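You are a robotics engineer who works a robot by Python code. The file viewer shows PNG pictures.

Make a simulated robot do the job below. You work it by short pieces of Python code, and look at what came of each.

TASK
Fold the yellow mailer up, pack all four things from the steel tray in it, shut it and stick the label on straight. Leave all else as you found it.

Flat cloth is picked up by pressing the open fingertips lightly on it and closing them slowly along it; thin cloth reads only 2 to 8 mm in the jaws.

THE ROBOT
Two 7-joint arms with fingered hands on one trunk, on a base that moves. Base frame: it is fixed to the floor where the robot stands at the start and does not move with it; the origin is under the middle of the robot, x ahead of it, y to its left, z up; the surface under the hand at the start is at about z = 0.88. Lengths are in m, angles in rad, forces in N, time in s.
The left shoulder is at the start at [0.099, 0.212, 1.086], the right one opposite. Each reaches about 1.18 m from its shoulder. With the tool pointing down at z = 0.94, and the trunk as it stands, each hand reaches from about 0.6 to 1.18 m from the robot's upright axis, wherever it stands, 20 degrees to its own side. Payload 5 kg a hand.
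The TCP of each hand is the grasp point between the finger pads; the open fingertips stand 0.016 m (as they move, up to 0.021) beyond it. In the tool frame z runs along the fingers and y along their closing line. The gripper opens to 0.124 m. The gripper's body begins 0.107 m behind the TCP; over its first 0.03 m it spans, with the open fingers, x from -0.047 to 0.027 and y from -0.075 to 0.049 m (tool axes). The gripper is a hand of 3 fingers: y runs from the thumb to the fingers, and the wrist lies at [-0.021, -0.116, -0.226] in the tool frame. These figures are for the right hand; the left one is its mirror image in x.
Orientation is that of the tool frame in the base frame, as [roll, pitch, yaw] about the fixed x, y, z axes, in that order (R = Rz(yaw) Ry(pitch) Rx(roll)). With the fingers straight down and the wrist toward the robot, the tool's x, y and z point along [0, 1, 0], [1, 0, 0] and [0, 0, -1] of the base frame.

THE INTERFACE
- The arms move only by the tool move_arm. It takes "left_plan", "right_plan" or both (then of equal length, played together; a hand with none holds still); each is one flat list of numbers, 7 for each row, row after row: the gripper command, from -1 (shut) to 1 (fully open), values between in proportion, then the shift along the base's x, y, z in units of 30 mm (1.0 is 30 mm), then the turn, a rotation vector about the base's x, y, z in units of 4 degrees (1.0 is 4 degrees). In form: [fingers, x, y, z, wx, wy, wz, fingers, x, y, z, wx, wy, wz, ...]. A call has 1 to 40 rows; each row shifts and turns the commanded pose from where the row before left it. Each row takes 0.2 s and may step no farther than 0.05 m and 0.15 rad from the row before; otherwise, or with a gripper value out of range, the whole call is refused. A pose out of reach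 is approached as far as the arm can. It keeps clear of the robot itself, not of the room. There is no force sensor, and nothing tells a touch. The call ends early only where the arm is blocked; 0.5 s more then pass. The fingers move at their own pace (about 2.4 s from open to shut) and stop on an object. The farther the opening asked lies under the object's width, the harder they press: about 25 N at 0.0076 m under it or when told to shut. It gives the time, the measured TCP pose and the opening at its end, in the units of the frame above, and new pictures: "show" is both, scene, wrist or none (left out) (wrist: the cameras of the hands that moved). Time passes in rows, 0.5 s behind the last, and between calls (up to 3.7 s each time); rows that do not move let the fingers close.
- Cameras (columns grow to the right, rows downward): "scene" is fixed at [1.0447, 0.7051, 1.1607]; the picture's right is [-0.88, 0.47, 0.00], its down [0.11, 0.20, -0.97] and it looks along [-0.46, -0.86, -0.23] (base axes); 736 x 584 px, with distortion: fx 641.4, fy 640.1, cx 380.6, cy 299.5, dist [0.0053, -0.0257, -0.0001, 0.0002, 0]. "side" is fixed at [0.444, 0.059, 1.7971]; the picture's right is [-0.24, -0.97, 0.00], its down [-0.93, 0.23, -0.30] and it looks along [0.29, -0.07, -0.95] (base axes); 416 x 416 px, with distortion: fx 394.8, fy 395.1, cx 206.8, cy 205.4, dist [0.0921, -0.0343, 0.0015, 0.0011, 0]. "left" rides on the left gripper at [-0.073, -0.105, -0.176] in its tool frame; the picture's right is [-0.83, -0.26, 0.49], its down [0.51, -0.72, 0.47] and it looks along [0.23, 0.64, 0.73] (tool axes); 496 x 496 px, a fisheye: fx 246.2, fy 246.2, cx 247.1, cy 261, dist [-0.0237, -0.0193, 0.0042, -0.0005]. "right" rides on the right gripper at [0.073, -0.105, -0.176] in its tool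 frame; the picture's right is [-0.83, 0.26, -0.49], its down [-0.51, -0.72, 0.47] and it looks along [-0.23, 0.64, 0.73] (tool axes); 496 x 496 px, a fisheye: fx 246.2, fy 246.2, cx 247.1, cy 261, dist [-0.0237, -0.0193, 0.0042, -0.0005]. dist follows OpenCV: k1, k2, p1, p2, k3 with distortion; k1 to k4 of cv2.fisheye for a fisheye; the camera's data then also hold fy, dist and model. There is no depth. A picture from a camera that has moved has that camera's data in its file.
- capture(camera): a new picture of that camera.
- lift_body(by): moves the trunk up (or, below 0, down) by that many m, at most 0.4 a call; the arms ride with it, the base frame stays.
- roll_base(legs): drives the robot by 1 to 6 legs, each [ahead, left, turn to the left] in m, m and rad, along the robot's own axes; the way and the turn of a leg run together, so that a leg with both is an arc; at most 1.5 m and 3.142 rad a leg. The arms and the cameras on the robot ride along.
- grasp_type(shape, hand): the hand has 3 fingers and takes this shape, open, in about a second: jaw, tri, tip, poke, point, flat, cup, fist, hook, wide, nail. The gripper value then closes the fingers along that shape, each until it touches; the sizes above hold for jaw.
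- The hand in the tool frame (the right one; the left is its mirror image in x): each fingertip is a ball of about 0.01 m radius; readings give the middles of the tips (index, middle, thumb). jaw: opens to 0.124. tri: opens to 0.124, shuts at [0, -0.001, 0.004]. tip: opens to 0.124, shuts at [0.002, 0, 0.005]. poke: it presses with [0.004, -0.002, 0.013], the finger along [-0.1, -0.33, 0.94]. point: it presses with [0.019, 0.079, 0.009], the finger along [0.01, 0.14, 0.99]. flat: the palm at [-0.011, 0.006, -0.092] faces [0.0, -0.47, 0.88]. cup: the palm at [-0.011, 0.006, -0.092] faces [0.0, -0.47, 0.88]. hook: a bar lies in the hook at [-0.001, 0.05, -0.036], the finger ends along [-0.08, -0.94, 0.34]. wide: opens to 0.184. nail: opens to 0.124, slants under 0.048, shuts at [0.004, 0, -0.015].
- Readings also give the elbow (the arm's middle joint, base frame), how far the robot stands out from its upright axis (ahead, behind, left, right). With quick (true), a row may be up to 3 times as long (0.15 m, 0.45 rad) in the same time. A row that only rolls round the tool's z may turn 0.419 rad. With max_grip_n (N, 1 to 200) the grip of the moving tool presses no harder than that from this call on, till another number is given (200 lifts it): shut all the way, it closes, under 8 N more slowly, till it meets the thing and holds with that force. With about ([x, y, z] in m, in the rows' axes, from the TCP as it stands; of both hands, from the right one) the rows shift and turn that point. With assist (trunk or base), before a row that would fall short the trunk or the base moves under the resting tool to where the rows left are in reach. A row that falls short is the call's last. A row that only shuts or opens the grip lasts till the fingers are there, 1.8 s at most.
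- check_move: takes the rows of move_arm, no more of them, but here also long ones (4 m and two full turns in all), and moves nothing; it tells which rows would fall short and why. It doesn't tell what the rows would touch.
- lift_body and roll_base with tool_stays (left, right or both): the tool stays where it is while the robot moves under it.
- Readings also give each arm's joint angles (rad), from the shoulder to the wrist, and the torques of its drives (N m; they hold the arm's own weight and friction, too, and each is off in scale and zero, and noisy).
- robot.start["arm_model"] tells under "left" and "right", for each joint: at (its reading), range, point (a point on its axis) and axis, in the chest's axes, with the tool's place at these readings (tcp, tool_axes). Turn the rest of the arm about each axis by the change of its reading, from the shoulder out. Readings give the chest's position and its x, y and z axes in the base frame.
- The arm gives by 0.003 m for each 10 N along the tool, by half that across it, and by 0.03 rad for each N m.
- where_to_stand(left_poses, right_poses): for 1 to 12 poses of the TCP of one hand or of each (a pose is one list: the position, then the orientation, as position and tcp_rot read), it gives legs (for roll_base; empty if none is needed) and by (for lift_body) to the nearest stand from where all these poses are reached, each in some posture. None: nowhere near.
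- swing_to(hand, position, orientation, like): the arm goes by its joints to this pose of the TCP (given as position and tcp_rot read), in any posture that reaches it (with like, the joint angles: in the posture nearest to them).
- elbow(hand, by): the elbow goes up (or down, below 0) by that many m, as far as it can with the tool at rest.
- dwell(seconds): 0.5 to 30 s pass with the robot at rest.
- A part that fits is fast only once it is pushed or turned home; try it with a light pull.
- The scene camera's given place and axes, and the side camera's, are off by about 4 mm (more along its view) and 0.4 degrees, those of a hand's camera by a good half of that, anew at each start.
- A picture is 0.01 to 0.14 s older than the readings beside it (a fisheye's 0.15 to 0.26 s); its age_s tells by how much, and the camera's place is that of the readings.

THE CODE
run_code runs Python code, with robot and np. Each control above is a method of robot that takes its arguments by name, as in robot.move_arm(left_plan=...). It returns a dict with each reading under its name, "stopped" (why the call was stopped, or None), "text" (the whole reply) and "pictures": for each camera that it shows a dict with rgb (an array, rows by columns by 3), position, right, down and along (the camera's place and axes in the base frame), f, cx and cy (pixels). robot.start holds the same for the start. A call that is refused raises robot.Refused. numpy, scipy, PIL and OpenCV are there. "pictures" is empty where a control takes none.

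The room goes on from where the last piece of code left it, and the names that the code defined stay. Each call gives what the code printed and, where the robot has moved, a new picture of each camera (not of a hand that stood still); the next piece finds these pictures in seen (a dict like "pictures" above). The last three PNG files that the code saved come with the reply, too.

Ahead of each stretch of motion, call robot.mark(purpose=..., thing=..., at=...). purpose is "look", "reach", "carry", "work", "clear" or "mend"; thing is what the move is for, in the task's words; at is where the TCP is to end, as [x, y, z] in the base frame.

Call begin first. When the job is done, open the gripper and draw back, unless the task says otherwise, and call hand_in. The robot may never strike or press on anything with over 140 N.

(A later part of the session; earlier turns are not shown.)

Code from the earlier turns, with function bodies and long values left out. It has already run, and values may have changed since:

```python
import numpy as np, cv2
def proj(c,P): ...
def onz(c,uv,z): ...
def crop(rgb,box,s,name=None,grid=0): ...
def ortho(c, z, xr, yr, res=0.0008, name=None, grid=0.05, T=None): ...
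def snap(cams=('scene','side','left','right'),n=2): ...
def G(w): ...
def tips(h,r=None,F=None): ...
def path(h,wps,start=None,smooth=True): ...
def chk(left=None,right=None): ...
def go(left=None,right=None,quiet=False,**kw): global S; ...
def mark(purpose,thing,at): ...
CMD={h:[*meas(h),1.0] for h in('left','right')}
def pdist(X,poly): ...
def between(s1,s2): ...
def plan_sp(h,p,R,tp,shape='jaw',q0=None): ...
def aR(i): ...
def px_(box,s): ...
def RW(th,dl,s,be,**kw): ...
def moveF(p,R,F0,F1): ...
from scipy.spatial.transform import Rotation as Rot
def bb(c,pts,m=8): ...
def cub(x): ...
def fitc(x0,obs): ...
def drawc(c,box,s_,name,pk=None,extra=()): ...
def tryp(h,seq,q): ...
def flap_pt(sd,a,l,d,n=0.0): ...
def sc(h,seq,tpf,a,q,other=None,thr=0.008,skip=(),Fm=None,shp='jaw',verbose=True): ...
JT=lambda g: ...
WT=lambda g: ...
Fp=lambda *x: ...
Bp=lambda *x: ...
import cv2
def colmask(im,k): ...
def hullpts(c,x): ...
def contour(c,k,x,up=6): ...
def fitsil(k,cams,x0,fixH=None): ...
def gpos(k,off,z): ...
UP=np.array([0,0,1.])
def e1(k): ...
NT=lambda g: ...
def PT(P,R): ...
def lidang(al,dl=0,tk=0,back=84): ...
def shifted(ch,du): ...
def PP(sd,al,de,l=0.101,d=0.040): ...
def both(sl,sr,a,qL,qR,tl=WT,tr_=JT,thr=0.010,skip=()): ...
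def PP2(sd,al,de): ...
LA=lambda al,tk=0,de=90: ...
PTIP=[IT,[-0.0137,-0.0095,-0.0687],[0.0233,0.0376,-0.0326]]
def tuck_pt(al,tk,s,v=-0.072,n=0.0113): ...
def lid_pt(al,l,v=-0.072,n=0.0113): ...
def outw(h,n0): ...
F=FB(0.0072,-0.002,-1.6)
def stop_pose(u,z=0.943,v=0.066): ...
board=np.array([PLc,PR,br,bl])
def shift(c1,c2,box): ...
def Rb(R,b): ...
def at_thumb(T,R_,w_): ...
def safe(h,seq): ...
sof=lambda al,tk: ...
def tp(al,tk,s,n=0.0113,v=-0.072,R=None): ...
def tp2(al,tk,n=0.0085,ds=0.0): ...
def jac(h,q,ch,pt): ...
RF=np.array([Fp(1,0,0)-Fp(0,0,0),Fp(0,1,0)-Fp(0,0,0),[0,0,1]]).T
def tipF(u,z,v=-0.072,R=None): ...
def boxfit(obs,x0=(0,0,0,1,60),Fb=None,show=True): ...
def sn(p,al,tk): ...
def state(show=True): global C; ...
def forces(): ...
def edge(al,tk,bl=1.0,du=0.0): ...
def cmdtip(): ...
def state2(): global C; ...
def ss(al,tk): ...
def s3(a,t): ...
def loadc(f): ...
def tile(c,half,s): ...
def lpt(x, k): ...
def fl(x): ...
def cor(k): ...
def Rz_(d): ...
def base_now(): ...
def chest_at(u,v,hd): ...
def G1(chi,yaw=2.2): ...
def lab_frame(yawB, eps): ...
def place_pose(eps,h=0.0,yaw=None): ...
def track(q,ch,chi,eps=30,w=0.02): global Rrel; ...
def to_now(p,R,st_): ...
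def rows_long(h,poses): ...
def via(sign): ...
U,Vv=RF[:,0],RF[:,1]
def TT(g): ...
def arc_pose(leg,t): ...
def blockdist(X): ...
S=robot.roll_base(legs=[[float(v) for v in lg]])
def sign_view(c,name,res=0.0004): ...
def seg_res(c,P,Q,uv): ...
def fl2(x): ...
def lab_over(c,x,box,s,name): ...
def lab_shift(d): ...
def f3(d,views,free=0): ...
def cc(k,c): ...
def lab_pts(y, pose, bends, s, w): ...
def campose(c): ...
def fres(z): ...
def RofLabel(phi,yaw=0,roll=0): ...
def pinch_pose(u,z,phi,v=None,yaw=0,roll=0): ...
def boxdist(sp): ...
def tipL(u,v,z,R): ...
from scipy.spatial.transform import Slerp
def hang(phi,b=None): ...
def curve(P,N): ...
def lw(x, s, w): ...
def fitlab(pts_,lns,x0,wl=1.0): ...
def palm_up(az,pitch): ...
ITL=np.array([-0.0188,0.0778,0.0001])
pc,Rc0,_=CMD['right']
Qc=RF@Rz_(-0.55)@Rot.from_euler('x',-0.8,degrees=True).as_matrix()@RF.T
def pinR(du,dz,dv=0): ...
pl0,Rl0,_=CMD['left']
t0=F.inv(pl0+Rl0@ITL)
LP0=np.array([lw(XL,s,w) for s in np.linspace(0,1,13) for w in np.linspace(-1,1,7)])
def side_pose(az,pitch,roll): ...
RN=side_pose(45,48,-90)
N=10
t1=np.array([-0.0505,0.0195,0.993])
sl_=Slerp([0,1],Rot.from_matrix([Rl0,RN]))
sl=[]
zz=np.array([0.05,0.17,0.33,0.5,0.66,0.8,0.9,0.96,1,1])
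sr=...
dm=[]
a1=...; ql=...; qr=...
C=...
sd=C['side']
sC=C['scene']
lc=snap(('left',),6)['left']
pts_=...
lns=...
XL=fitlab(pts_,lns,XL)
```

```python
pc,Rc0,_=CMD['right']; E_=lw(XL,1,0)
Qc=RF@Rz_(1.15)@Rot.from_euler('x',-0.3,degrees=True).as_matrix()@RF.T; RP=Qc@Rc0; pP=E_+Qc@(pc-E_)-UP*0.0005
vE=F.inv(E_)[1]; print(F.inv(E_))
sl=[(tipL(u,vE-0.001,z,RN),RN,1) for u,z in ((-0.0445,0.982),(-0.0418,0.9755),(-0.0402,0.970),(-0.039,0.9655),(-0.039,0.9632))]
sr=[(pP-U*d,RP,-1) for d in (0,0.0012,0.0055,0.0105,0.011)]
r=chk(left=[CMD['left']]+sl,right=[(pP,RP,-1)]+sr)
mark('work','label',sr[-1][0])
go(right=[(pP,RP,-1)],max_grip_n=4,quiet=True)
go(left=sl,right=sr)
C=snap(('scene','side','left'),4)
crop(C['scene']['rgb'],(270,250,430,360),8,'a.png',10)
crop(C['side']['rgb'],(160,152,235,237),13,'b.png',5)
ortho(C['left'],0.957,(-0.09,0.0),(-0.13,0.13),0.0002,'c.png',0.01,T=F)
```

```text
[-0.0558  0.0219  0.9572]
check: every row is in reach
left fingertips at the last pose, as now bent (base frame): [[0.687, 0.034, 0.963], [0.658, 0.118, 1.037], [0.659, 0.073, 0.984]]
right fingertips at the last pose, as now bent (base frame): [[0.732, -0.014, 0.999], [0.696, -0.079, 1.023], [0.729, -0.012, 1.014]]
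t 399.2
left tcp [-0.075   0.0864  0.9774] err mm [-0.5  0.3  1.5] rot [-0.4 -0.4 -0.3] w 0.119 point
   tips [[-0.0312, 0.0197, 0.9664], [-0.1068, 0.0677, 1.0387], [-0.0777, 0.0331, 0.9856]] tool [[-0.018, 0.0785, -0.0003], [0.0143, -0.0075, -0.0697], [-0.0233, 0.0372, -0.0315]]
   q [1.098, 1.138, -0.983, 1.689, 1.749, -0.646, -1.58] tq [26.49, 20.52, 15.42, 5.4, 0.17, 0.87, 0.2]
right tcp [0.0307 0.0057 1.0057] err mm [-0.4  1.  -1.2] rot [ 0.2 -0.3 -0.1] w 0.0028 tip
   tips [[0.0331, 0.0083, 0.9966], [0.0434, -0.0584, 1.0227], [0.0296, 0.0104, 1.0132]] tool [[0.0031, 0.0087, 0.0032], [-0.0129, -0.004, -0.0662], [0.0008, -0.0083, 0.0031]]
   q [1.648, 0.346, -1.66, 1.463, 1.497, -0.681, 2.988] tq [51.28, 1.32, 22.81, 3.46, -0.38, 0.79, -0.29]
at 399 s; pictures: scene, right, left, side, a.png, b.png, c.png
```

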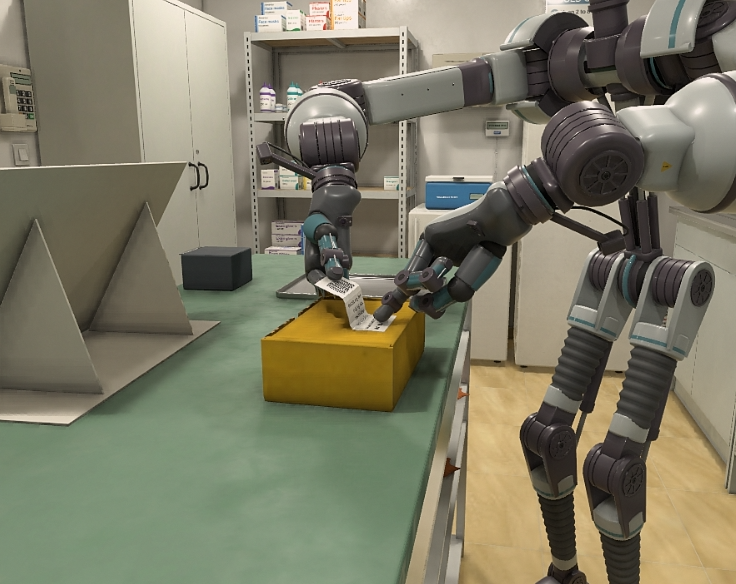

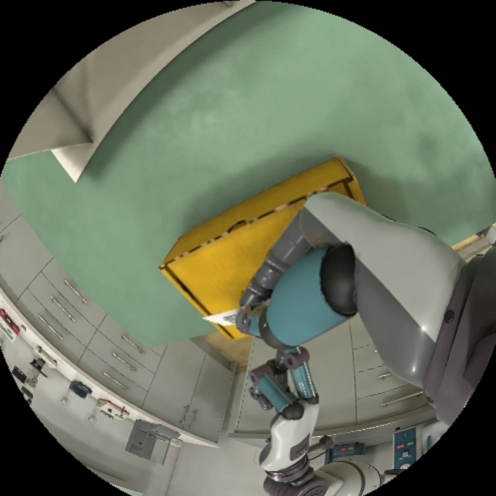

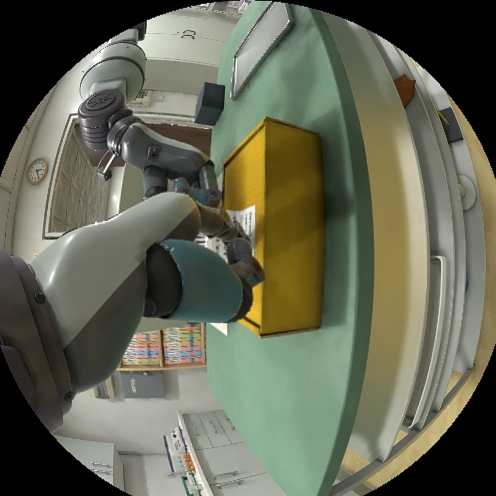

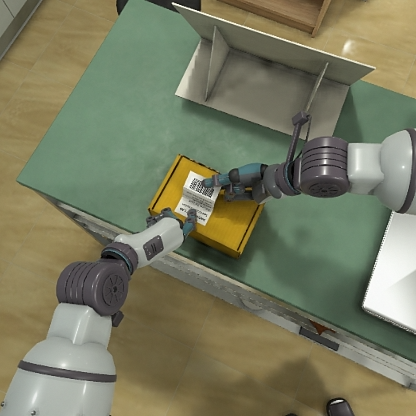

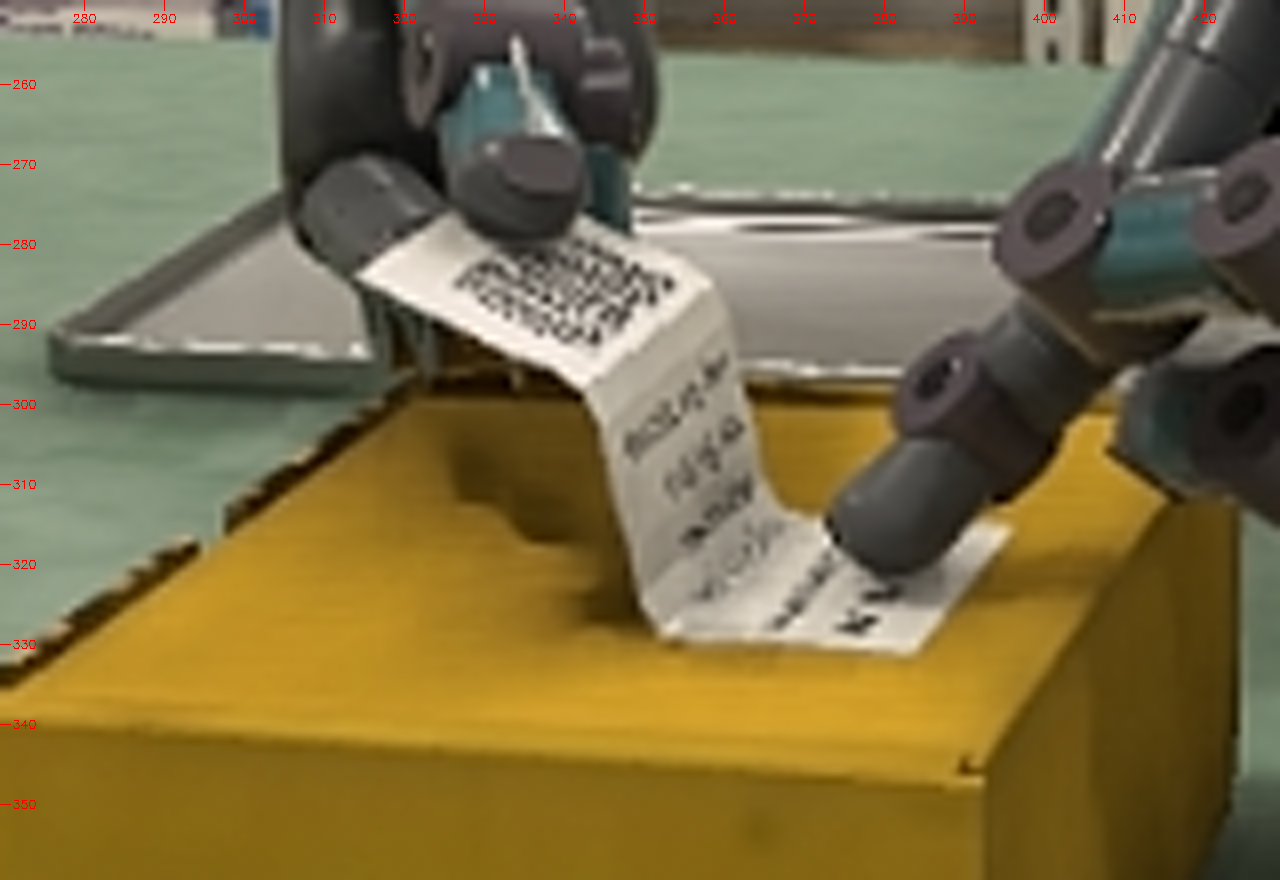

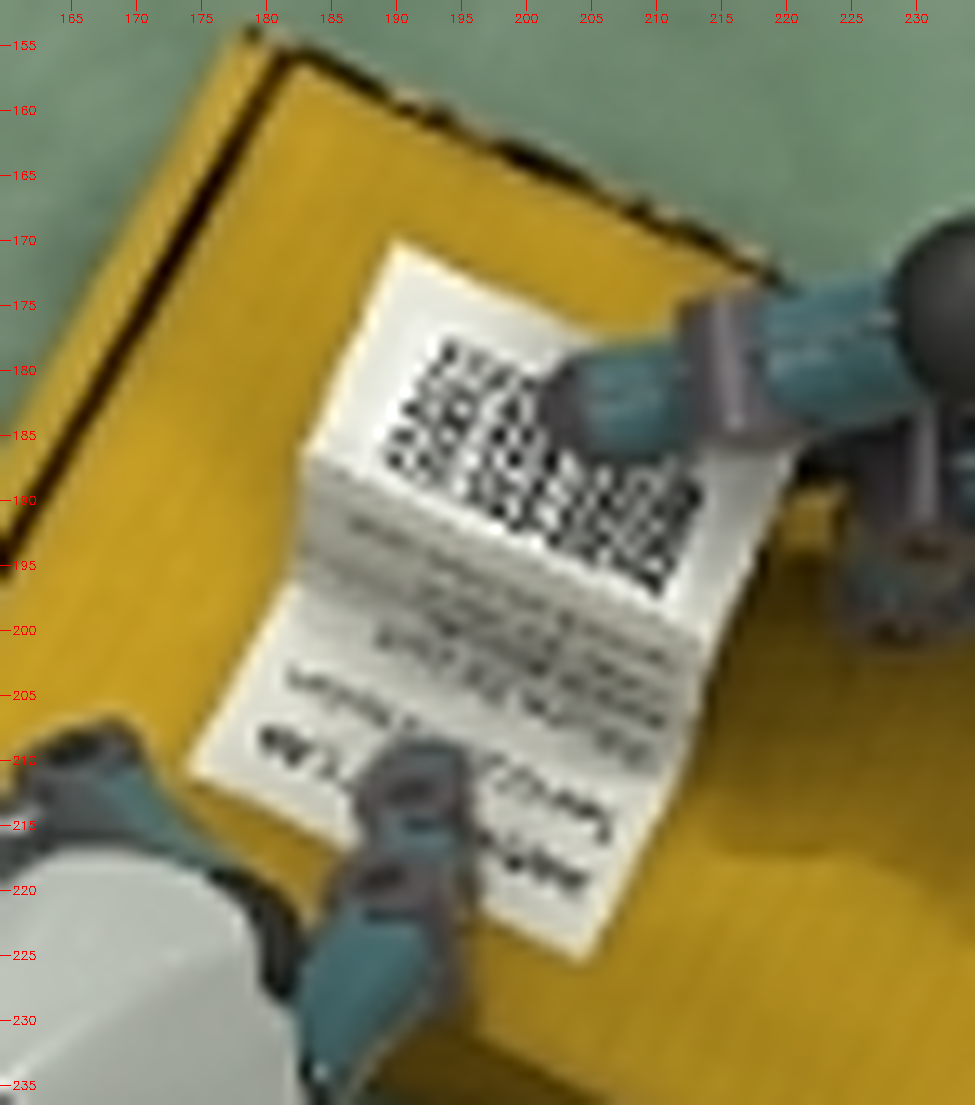

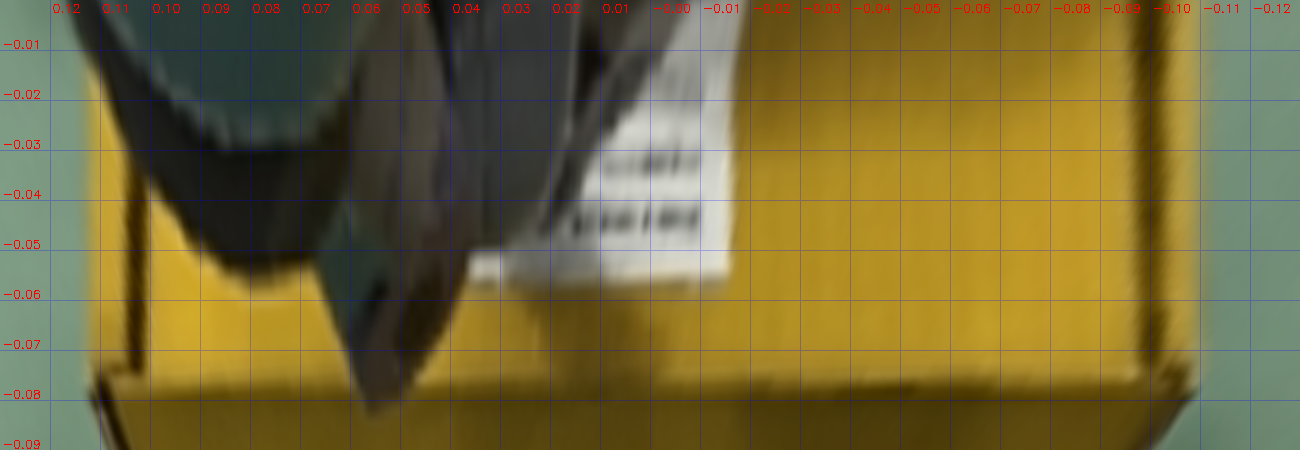

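```python
C=snap(('scene','side','left'),10); sd=C['side']; sC=C['scene']
def edge_fit(c,z,P,Q,half=0.004,n=15,dark=False,chan=None):
    # sub-pixel edge between F points P and Q (u,v); returns the line's heading in degrees and its middle
    P=np.array(P,float);Q=np.array(Q,float); d=(Q-P)/np.linalg.norm(Q-P); nn=np.array([-d[1],d[0]]); ts=np.linspace(0,1,n); os_=np.linspace(-half,half,41); off=[]
    im=c['rgb'].astype(np.float32); im=im.sum(-1) if chan is None else im[...,chan]
    for t in ts:
        XY=P+(Q-P)*t+os_[:,None]*nn; zz_=z(XY[:,0]) if callable(z) else np.full(41,z); uv=proj(c,F(np.c_[XY,zz_])).astype(np.float32)
        pr=cv2.remap(np.ascontiguousarray(im),uv[None,:,0],uv[None,:,1],cv2.INTER_CUBIC)[0]
        w_=np.clip(pr.max()*0.8-pr,0,None) if dark else np.abs(np.gradient(pr))**2
        off.append((w_*os_).sum()/w_.sum())
    k_=np.polyfit(ts*np.linalg.norm(Q-P),off,1); mid=(P+Q)/2+nn*np.polyval(k_,np.linalg.norm(Q-P)/2)
    return round(np.degrees(k_[0]),2),mid.round(4)
for uv in ((174,210.8),(204.3,225.6),(190,170),):print(F.inv(onz(sd,uv,0.9572)).round(4))
for uv in ((383.8,331.3),(396,315.2),(352,329.3)):print(F.inv(onz(sC,uv,0.9572)).round(4))
a=edge_fit(sd,0.9572,(-0.0515,0.056),(-0.0515,0.034),chan=2); b=edge_fit(sd,0.9572,(-0.0515,0.006),(-0.0515,-0.014),chan=2); print(a,b,np.degrees((b[1][0]-a[1][0])/(a[1][1]-b[1][1])))
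print('slits',edge_fit(sd,0.955,(-0.03,0.104),(0.06,0.104),dark=True),edge_fit(sd,0.955,(-0.06,-0.1053),(0.04,-0.1053),dark=True))
ortho(sd,0.957,(-0.09,0.09),(-0.13,0.13),0.0002,'c.png',0.01,T=F)
```

```text
[-0.0507  0.0574  0.9572]
[-0.0516 -0.0181  0.9572]
[0.0521 0.0693 0.9572]
[-0.0523  0.0659  0.9572]
[-0.052  -0.0094  0.9572]
[-0.0144  0.0655  0.9572]
(np.float64(-0.31), array([-0.0509,  0.045 ])) (np.float64(-2.42), array([-0.051, -0.004])) -0.11693016227159182
slits (np.float64(-0.44), array([0.015 , 0.1039])) (np.float64(0.02), array([-0.01  , -0.1052]))
at 399 s; pictures: c.png
```

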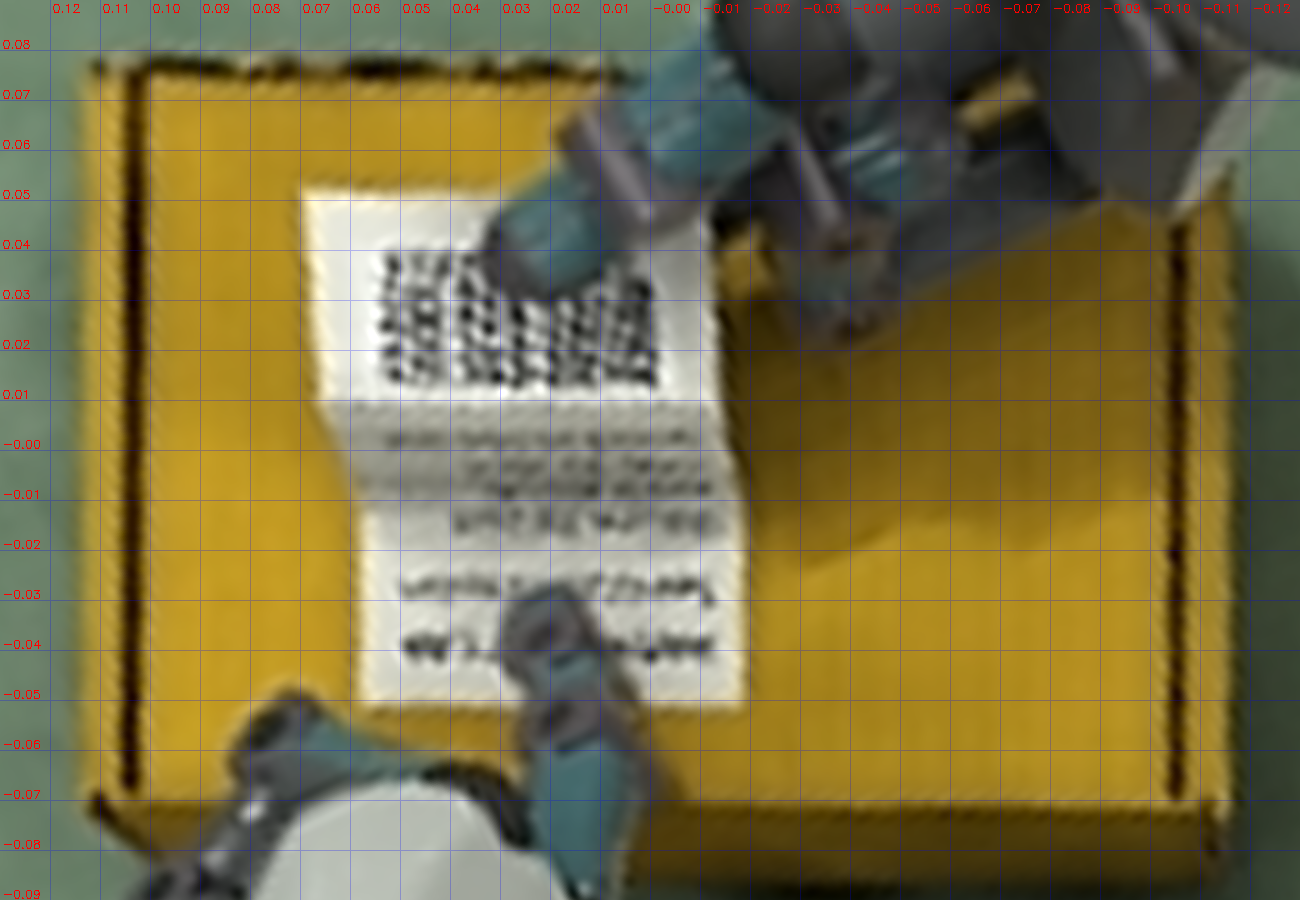

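```python
import inspect
C=snap()
print(tips('right',F=F)); print(tips('left',F=F))
print(F.inv(CMD['right'][0]))
print('axes in F', [np.round([RP[:,i]@U,RP[:,i]@Vv,RP[2,i]],3) for i in range(3)])
p=proj(C['scene'],Fp(0.0,0.02,0.97)); print(p)
p=np.ravel(p)
crop(C['scene']['rgb'],(int(p[0]-130),int(p[1]-110),int(p[0]+130),int(p[1]+90)),4,'a.png')
ortho(C['side'],0.957,(-0.15,0.2),(-0.18,0.18),0.0005,'b.png',0.05,T=F)
from PIL import Image
Image.fromarray(np.hstack([C['left']['rgb'],C['right']['rgb']]).astype(np.uint8)).resize((1488,744)).save('c.png')
```

```text
[[ 0.0256  0.011   0.9966]
 [ 0.0377 -0.0554  1.0227]
 [ 0.022   0.013   1.0132]]
[[-0.039   0.0207  0.9664]
 [-0.1159  0.0665  1.0387]
 [-0.0858  0.0327  0.9856]]
[0.0237 0.0074 1.0069]
axes in F [array([0.911, 0.413, 0.003]), array([ 0.086, -0.182, -0.979]), array([-0.403,  0.893, -0.202])]
[350.0159 308.7715]
at 399 s; pictures: a.png, b.png, c.png
```

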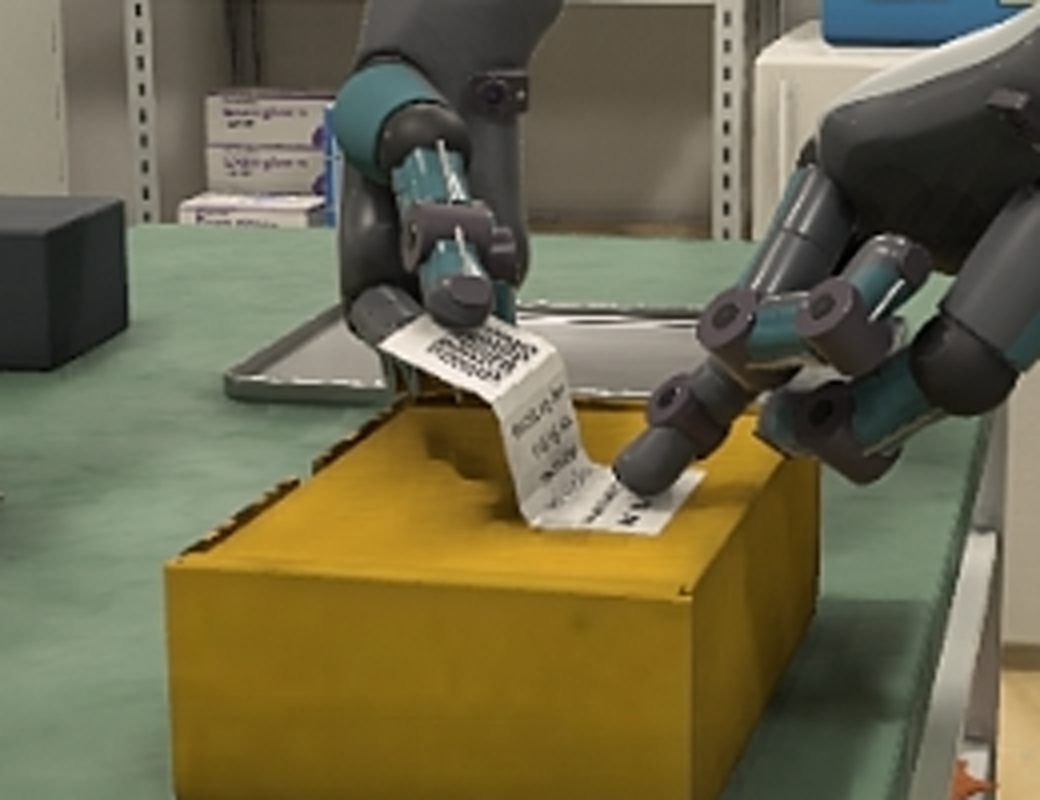

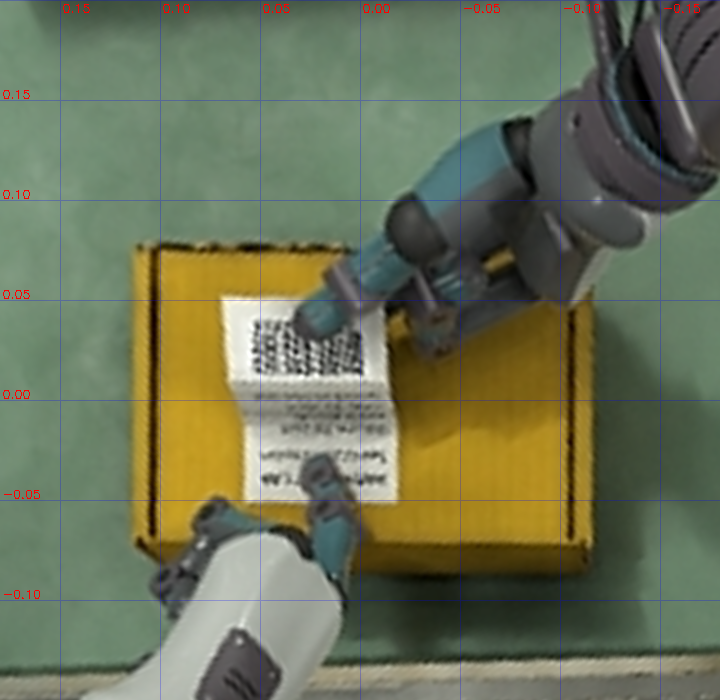

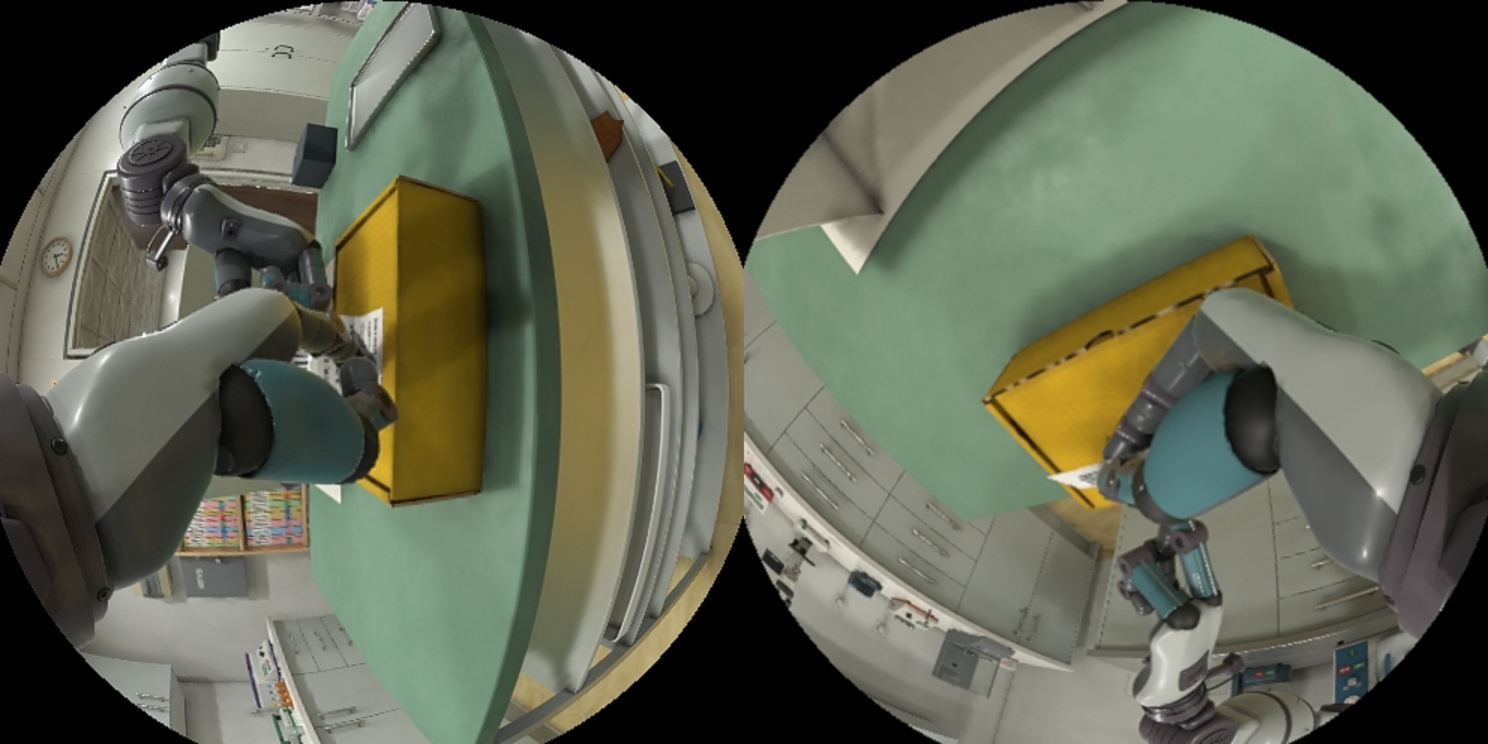

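```python
p0=CMD['right'][0].copy()
gO=G(0.016)
wp=[(p0+UP*0.002,RP,G(0.008),1),(p0+UP*0.005,RP,gO,2),(p0+UP*0.005,RP,gO,1),(p0+UP*0.006+U*0.025-Vv*0.008,RP,gO,3),(p0+UP*0.012+U*0.055-Vv*0.04,RP,gO,3),(p0+UP*0.04+U*0.06-Vv*0.11,RP,gO,3)]
seqR=path('right',wp)
print(chk(right=seqR))
q=None
for s in seqR:
    sp=plan_sp('right',s[0],s[1],TT(s[2]),'tip')
    if isinstance(sp,tuple) and len(sp)==2 and np.ndim(sp[0])==2:
        print(F.inv(s[0]).round(3),round(s[2],2),boxdist(sp),round((pdist(sp[0][:,:3],board)-sp[0][:,3]).min(),3))
    else:
        print(type(sp),len(sp)); break
```

```text
check: every row is in reach
right fingertips at the last pose, as now bent (base frame): [[0.705, -0.137, 1.037], [0.672, -0.197, 1.064], [0.704, -0.134, 1.054]]
{'stopped': None, 'text': 'every row is in reach\nright fingertips at the last pose, as now bent (base frame): [[0.705, -0.137, 1.037], [0.672, -0.197, 1.064], [0.704, -0.134, 1.054]]', 'every row is in reach': '', 'right fingertips at the last pose, as now bent (base frame)': [[0.705, -0.137, 1.037], [0.672, -0.197, 1.064], [0.704, -0.134, 1.054]], 'pictures': {}}
Traceback (most recent call last):
  File "code264", line 9, in <module>
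    if isinstance(sp,tuple) and len(sp)==2 and np.ndim(sp[0])==2:
                                               ~~~~~~~^^^^^^^
ValueError: setting an array element with a sequence. The requested array has an inhomogeneous shape after 2 dimensions. The detected shape was (2, 154) + inhomogeneous part.
at 399 s; pictures: scene, side
```

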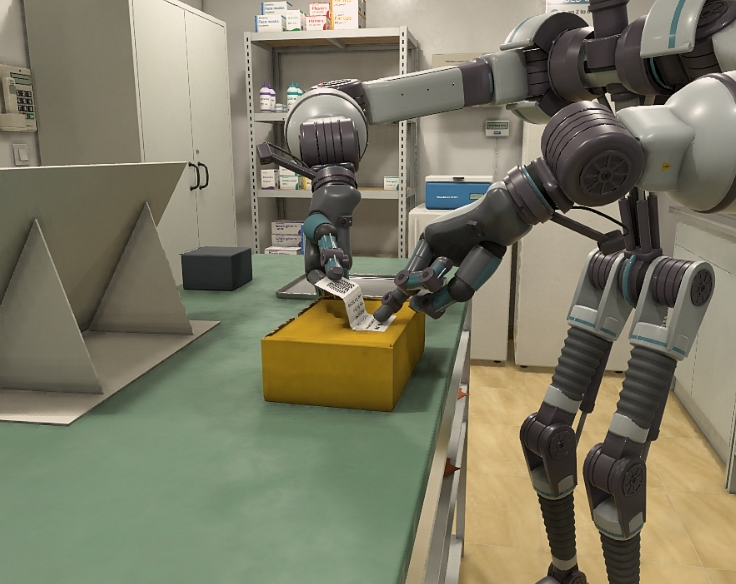

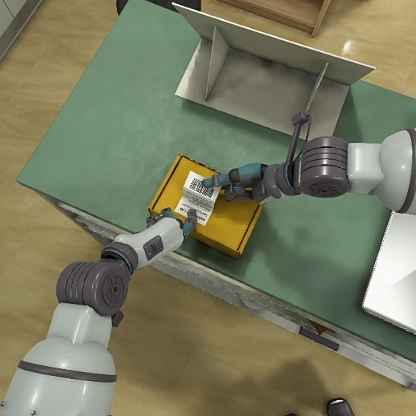

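```python
q=None
for s in seqR:
    out=plan_sp('right',s[0],s[1],TT(s[2]),'tip',q)
    sp=out[0]; q=out[1]
    print(F.inv(s[0]).round(3),round(s[2],2),boxdist(sp),round((pdist(sp[0][:,:3],board)-sp[0][:,3]).min(),3),np.round(q,2),out[2:])
```

```text
[0.024 0.007 1.009] -0.87 ('idx1', np.float64(6.2)) 0.144 [ 1.19  0.24 -0.97  1.47  1.09 -1.15  2.82] ()
[0.024 0.007 1.011] -0.81 ('idx1', np.float64(6.5)) 0.145 [ 1.05  0.11 -0.72  1.47  0.91 -1.33  2.71] ()
[0.024 0.007 1.012] -0.74 ('idx1', np.float64(5.9)) 0.145 [ 1.02  0.06 -0.65  1.47  0.86 -1.38  2.67] ()
[0.024 0.007 1.012] -0.74 ('idx1', np.float64(5.9)) 0.145 [ 1.01  0.05 -0.63  1.47  0.84 -1.39  2.66] ()
[0.028 0.006 1.012] -0.74 ('idx1', np.float64(6.1)) 0.14 [ 1.01  0.06 -0.63  1.47  0.85 -1.39  2.65] ()
[0.038 0.003 1.012] -0.74 ('idx1', np.float64(6.4)) 0.131 [ 1.01  0.07 -0.62  1.46  0.86 -1.39  2.64] ()
[ 0.049 -0.001  1.013] -0.74 ('idx1', np.float64(6.9)) 0.12 [ 1.02  0.08 -0.61  1.46  0.87 -1.4   2.62] ()
[ 0.06  -0.007  1.014] -0.74 ('idx1', np.float64(9.3)) 0.11 [ 1.02  0.09 -0.6   1.46  0.88 -1.4   2.61] ()
[ 0.072 -0.019  1.016] -0.74 ('idx2', np.float64(17.0)) 0.099 [ 1.01  0.11 -0.58  1.47  0.9  -1.41  2.6 ] ()
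[ 0.079 -0.033  1.019] -0.74 ('mid1', np.float64(20.5)) 0.094 [ 1.    0.14 -0.57  1.51  0.91 -1.43  2.6 ] ()
[ 0.081 -0.057  1.028] -0.74 ('mid1', np.float64(29.4)) 0.095 [ 0.98  0.17 -0.56  1.58  0.93 -1.46  2.62] ()
[ 0.083 -0.088  1.04 ] -0.74 ('idx2', np.float64(43.7)) 0.099 [ 0.95  0.21 -0.54  1.66  0.95 -1.5   2.65] ()
[ 0.084 -0.103  1.047] -0.74 ('idx2', np.float64(50.8)) 0.102 [ 0.94  0.23 -0.51  1.7   0.96 -1.52  2.65] ()
at 399 s; pictures: none, as the robot has not moved
```

```python
mark('clear','label',seqR[-1][0])
r=go(right=seqR)
C=snap(('scene','side'))
print(tips('right',F=F)); print(tips('left',F=F))
p=np.ravel(proj(C['scene'],Fp(0.0,0.02,0.97)))
crop(C['scene']['rgb'],(int(p[0]-130),int(p[1]-110),int(p[0]+130),int(p[1]+90)),4,'a.png')
ortho(C['side'],0.957,(-0.15,0.2),(-0.18,0.18),0.0005,'b.png',0.05,T=F);
```

```text
t 402.3
right tcp [ 0.0869 -0.1051  1.0449] err mm [-1.1  1.8 -2. ] rot [ 0.2 -0.3  0. ] w 0.0182 tip
   tips [[0.0884, -0.1028, 1.0264], [0.0958, -0.1613, 1.0601], [0.0842, -0.0985, 1.0623]] tool [[0.002, 0.0178, 0.0052], [-0.0134, -0.004, -0.0572], [0.0002, -0.0185, 0.0035]]
   q [1.679, 0.609, -1.634, 1.702, 1.536, -0.717, 2.944] tq [46.27, 1.79, 22.62, 3.54, -0.12, 0.45, -0.34]
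[[ 0.0839 -0.0985  1.0264]
 [ 0.0931 -0.1567  1.0601]
 [ 0.0797 -0.0943  1.0623]]
[[-0.0385  0.0204  0.9638]
 [-0.1151  0.066   1.0371]
 [-0.0849  0.0323  0.984 ]]
at 402 s; pictures: scene, right, side, a.png, b.png
```

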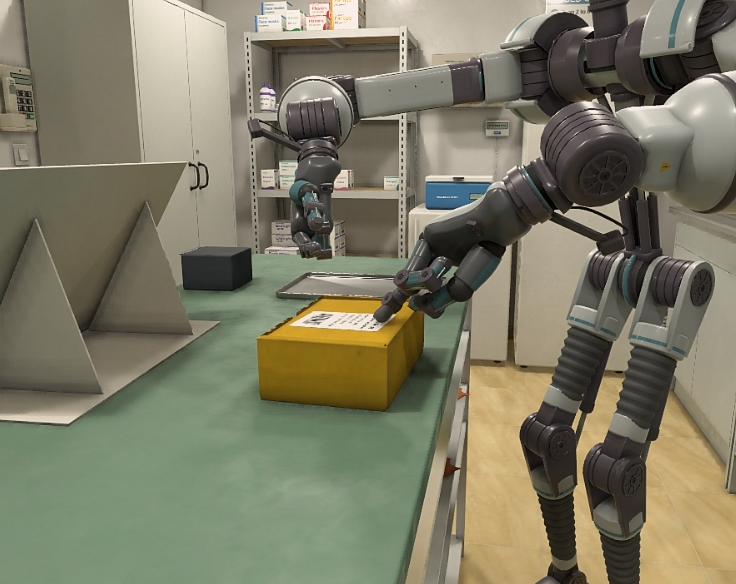

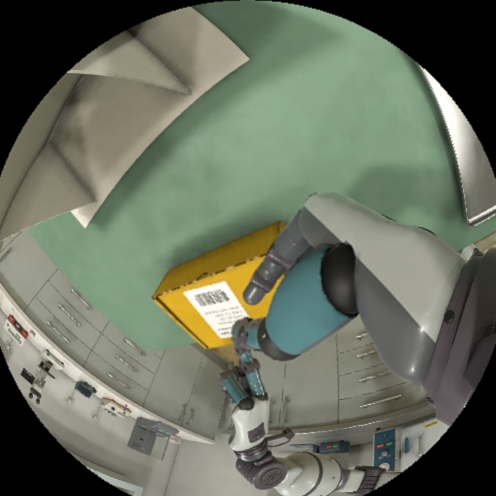

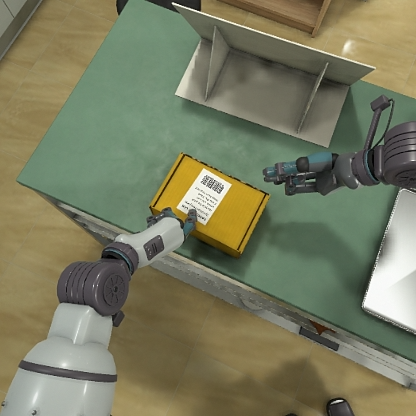

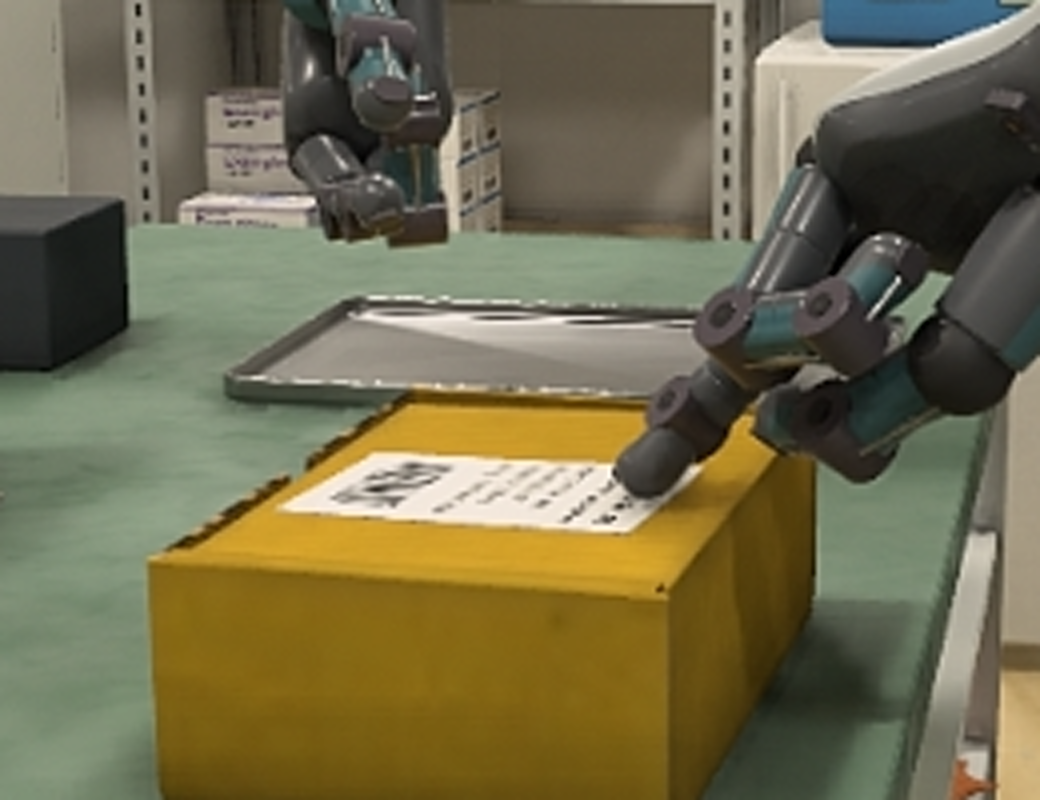

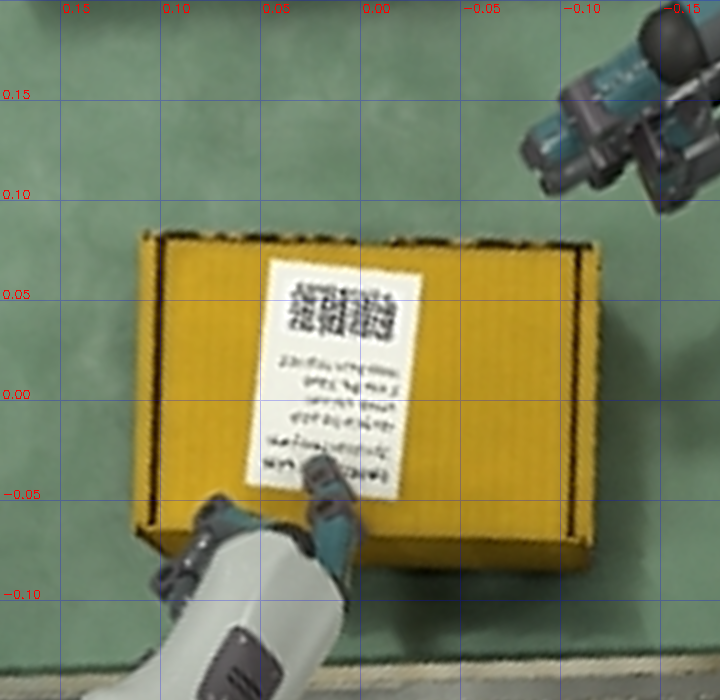

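```python
C=snap(n=4)
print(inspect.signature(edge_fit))
ortho(C['side'],0.957,(-0.1,0.11),(-0.14,0.14),0.00025,'b.png',0.05,T=F);
p=np.ravel(proj(C['scene'],Fp(0.0,0.02,0.96)))
print(p)
crop(C['scene']['rgb'],(250,280,440,380),6,'a.png',10)
crop(C['right']['rgb'],(140,210,320,390),5,'c.png',10)
print(tips('left',F=F), F.inv(CMD['left'][0]+CMD['left'][1]@ITL))
print({k:v for k,v in S.items()} if isinstance(S,dict) and len(str(S))<3000 else type(S))
```

```text
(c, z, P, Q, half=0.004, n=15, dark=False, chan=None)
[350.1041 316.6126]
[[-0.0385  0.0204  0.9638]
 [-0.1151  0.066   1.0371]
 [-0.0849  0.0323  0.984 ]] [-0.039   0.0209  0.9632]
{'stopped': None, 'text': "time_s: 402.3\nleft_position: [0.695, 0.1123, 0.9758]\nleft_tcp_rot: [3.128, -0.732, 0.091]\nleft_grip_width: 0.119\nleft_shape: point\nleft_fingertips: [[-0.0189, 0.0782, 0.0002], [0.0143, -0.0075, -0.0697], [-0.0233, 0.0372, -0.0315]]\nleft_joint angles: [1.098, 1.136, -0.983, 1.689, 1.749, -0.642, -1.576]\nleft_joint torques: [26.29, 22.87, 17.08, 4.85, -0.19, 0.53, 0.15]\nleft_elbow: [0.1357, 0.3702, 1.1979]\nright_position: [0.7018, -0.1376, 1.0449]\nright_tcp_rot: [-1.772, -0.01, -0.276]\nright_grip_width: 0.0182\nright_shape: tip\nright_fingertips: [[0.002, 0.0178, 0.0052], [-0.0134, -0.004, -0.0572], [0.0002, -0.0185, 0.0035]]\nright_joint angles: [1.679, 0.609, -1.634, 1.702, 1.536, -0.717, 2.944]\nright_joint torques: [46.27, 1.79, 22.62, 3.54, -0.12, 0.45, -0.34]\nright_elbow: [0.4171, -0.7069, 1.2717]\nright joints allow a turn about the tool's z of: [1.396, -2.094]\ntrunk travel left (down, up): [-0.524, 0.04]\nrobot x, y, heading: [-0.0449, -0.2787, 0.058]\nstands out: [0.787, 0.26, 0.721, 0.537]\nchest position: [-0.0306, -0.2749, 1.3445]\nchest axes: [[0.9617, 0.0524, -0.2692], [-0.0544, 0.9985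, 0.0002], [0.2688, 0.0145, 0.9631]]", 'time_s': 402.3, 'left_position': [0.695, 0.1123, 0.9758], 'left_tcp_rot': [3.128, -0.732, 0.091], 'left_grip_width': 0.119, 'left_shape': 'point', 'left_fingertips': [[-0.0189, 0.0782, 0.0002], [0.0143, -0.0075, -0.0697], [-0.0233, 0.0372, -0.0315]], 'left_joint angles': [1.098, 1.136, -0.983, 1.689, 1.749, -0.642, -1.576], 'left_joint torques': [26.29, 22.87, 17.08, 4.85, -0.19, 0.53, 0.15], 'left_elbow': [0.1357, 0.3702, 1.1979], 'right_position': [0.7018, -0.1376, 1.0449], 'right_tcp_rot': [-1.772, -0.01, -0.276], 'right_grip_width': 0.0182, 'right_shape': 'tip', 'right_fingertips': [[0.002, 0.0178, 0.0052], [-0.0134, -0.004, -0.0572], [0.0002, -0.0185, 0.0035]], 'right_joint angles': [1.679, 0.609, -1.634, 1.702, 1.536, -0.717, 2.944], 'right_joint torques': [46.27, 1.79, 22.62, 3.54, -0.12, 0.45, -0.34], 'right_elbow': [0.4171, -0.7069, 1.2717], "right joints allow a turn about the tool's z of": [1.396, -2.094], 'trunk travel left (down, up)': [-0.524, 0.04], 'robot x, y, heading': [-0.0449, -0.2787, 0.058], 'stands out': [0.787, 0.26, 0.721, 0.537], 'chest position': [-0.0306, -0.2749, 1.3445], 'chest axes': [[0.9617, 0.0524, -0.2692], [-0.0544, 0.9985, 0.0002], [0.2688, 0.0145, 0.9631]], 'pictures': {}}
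at 402 s; pictures: b.png, a.png, c.png
```

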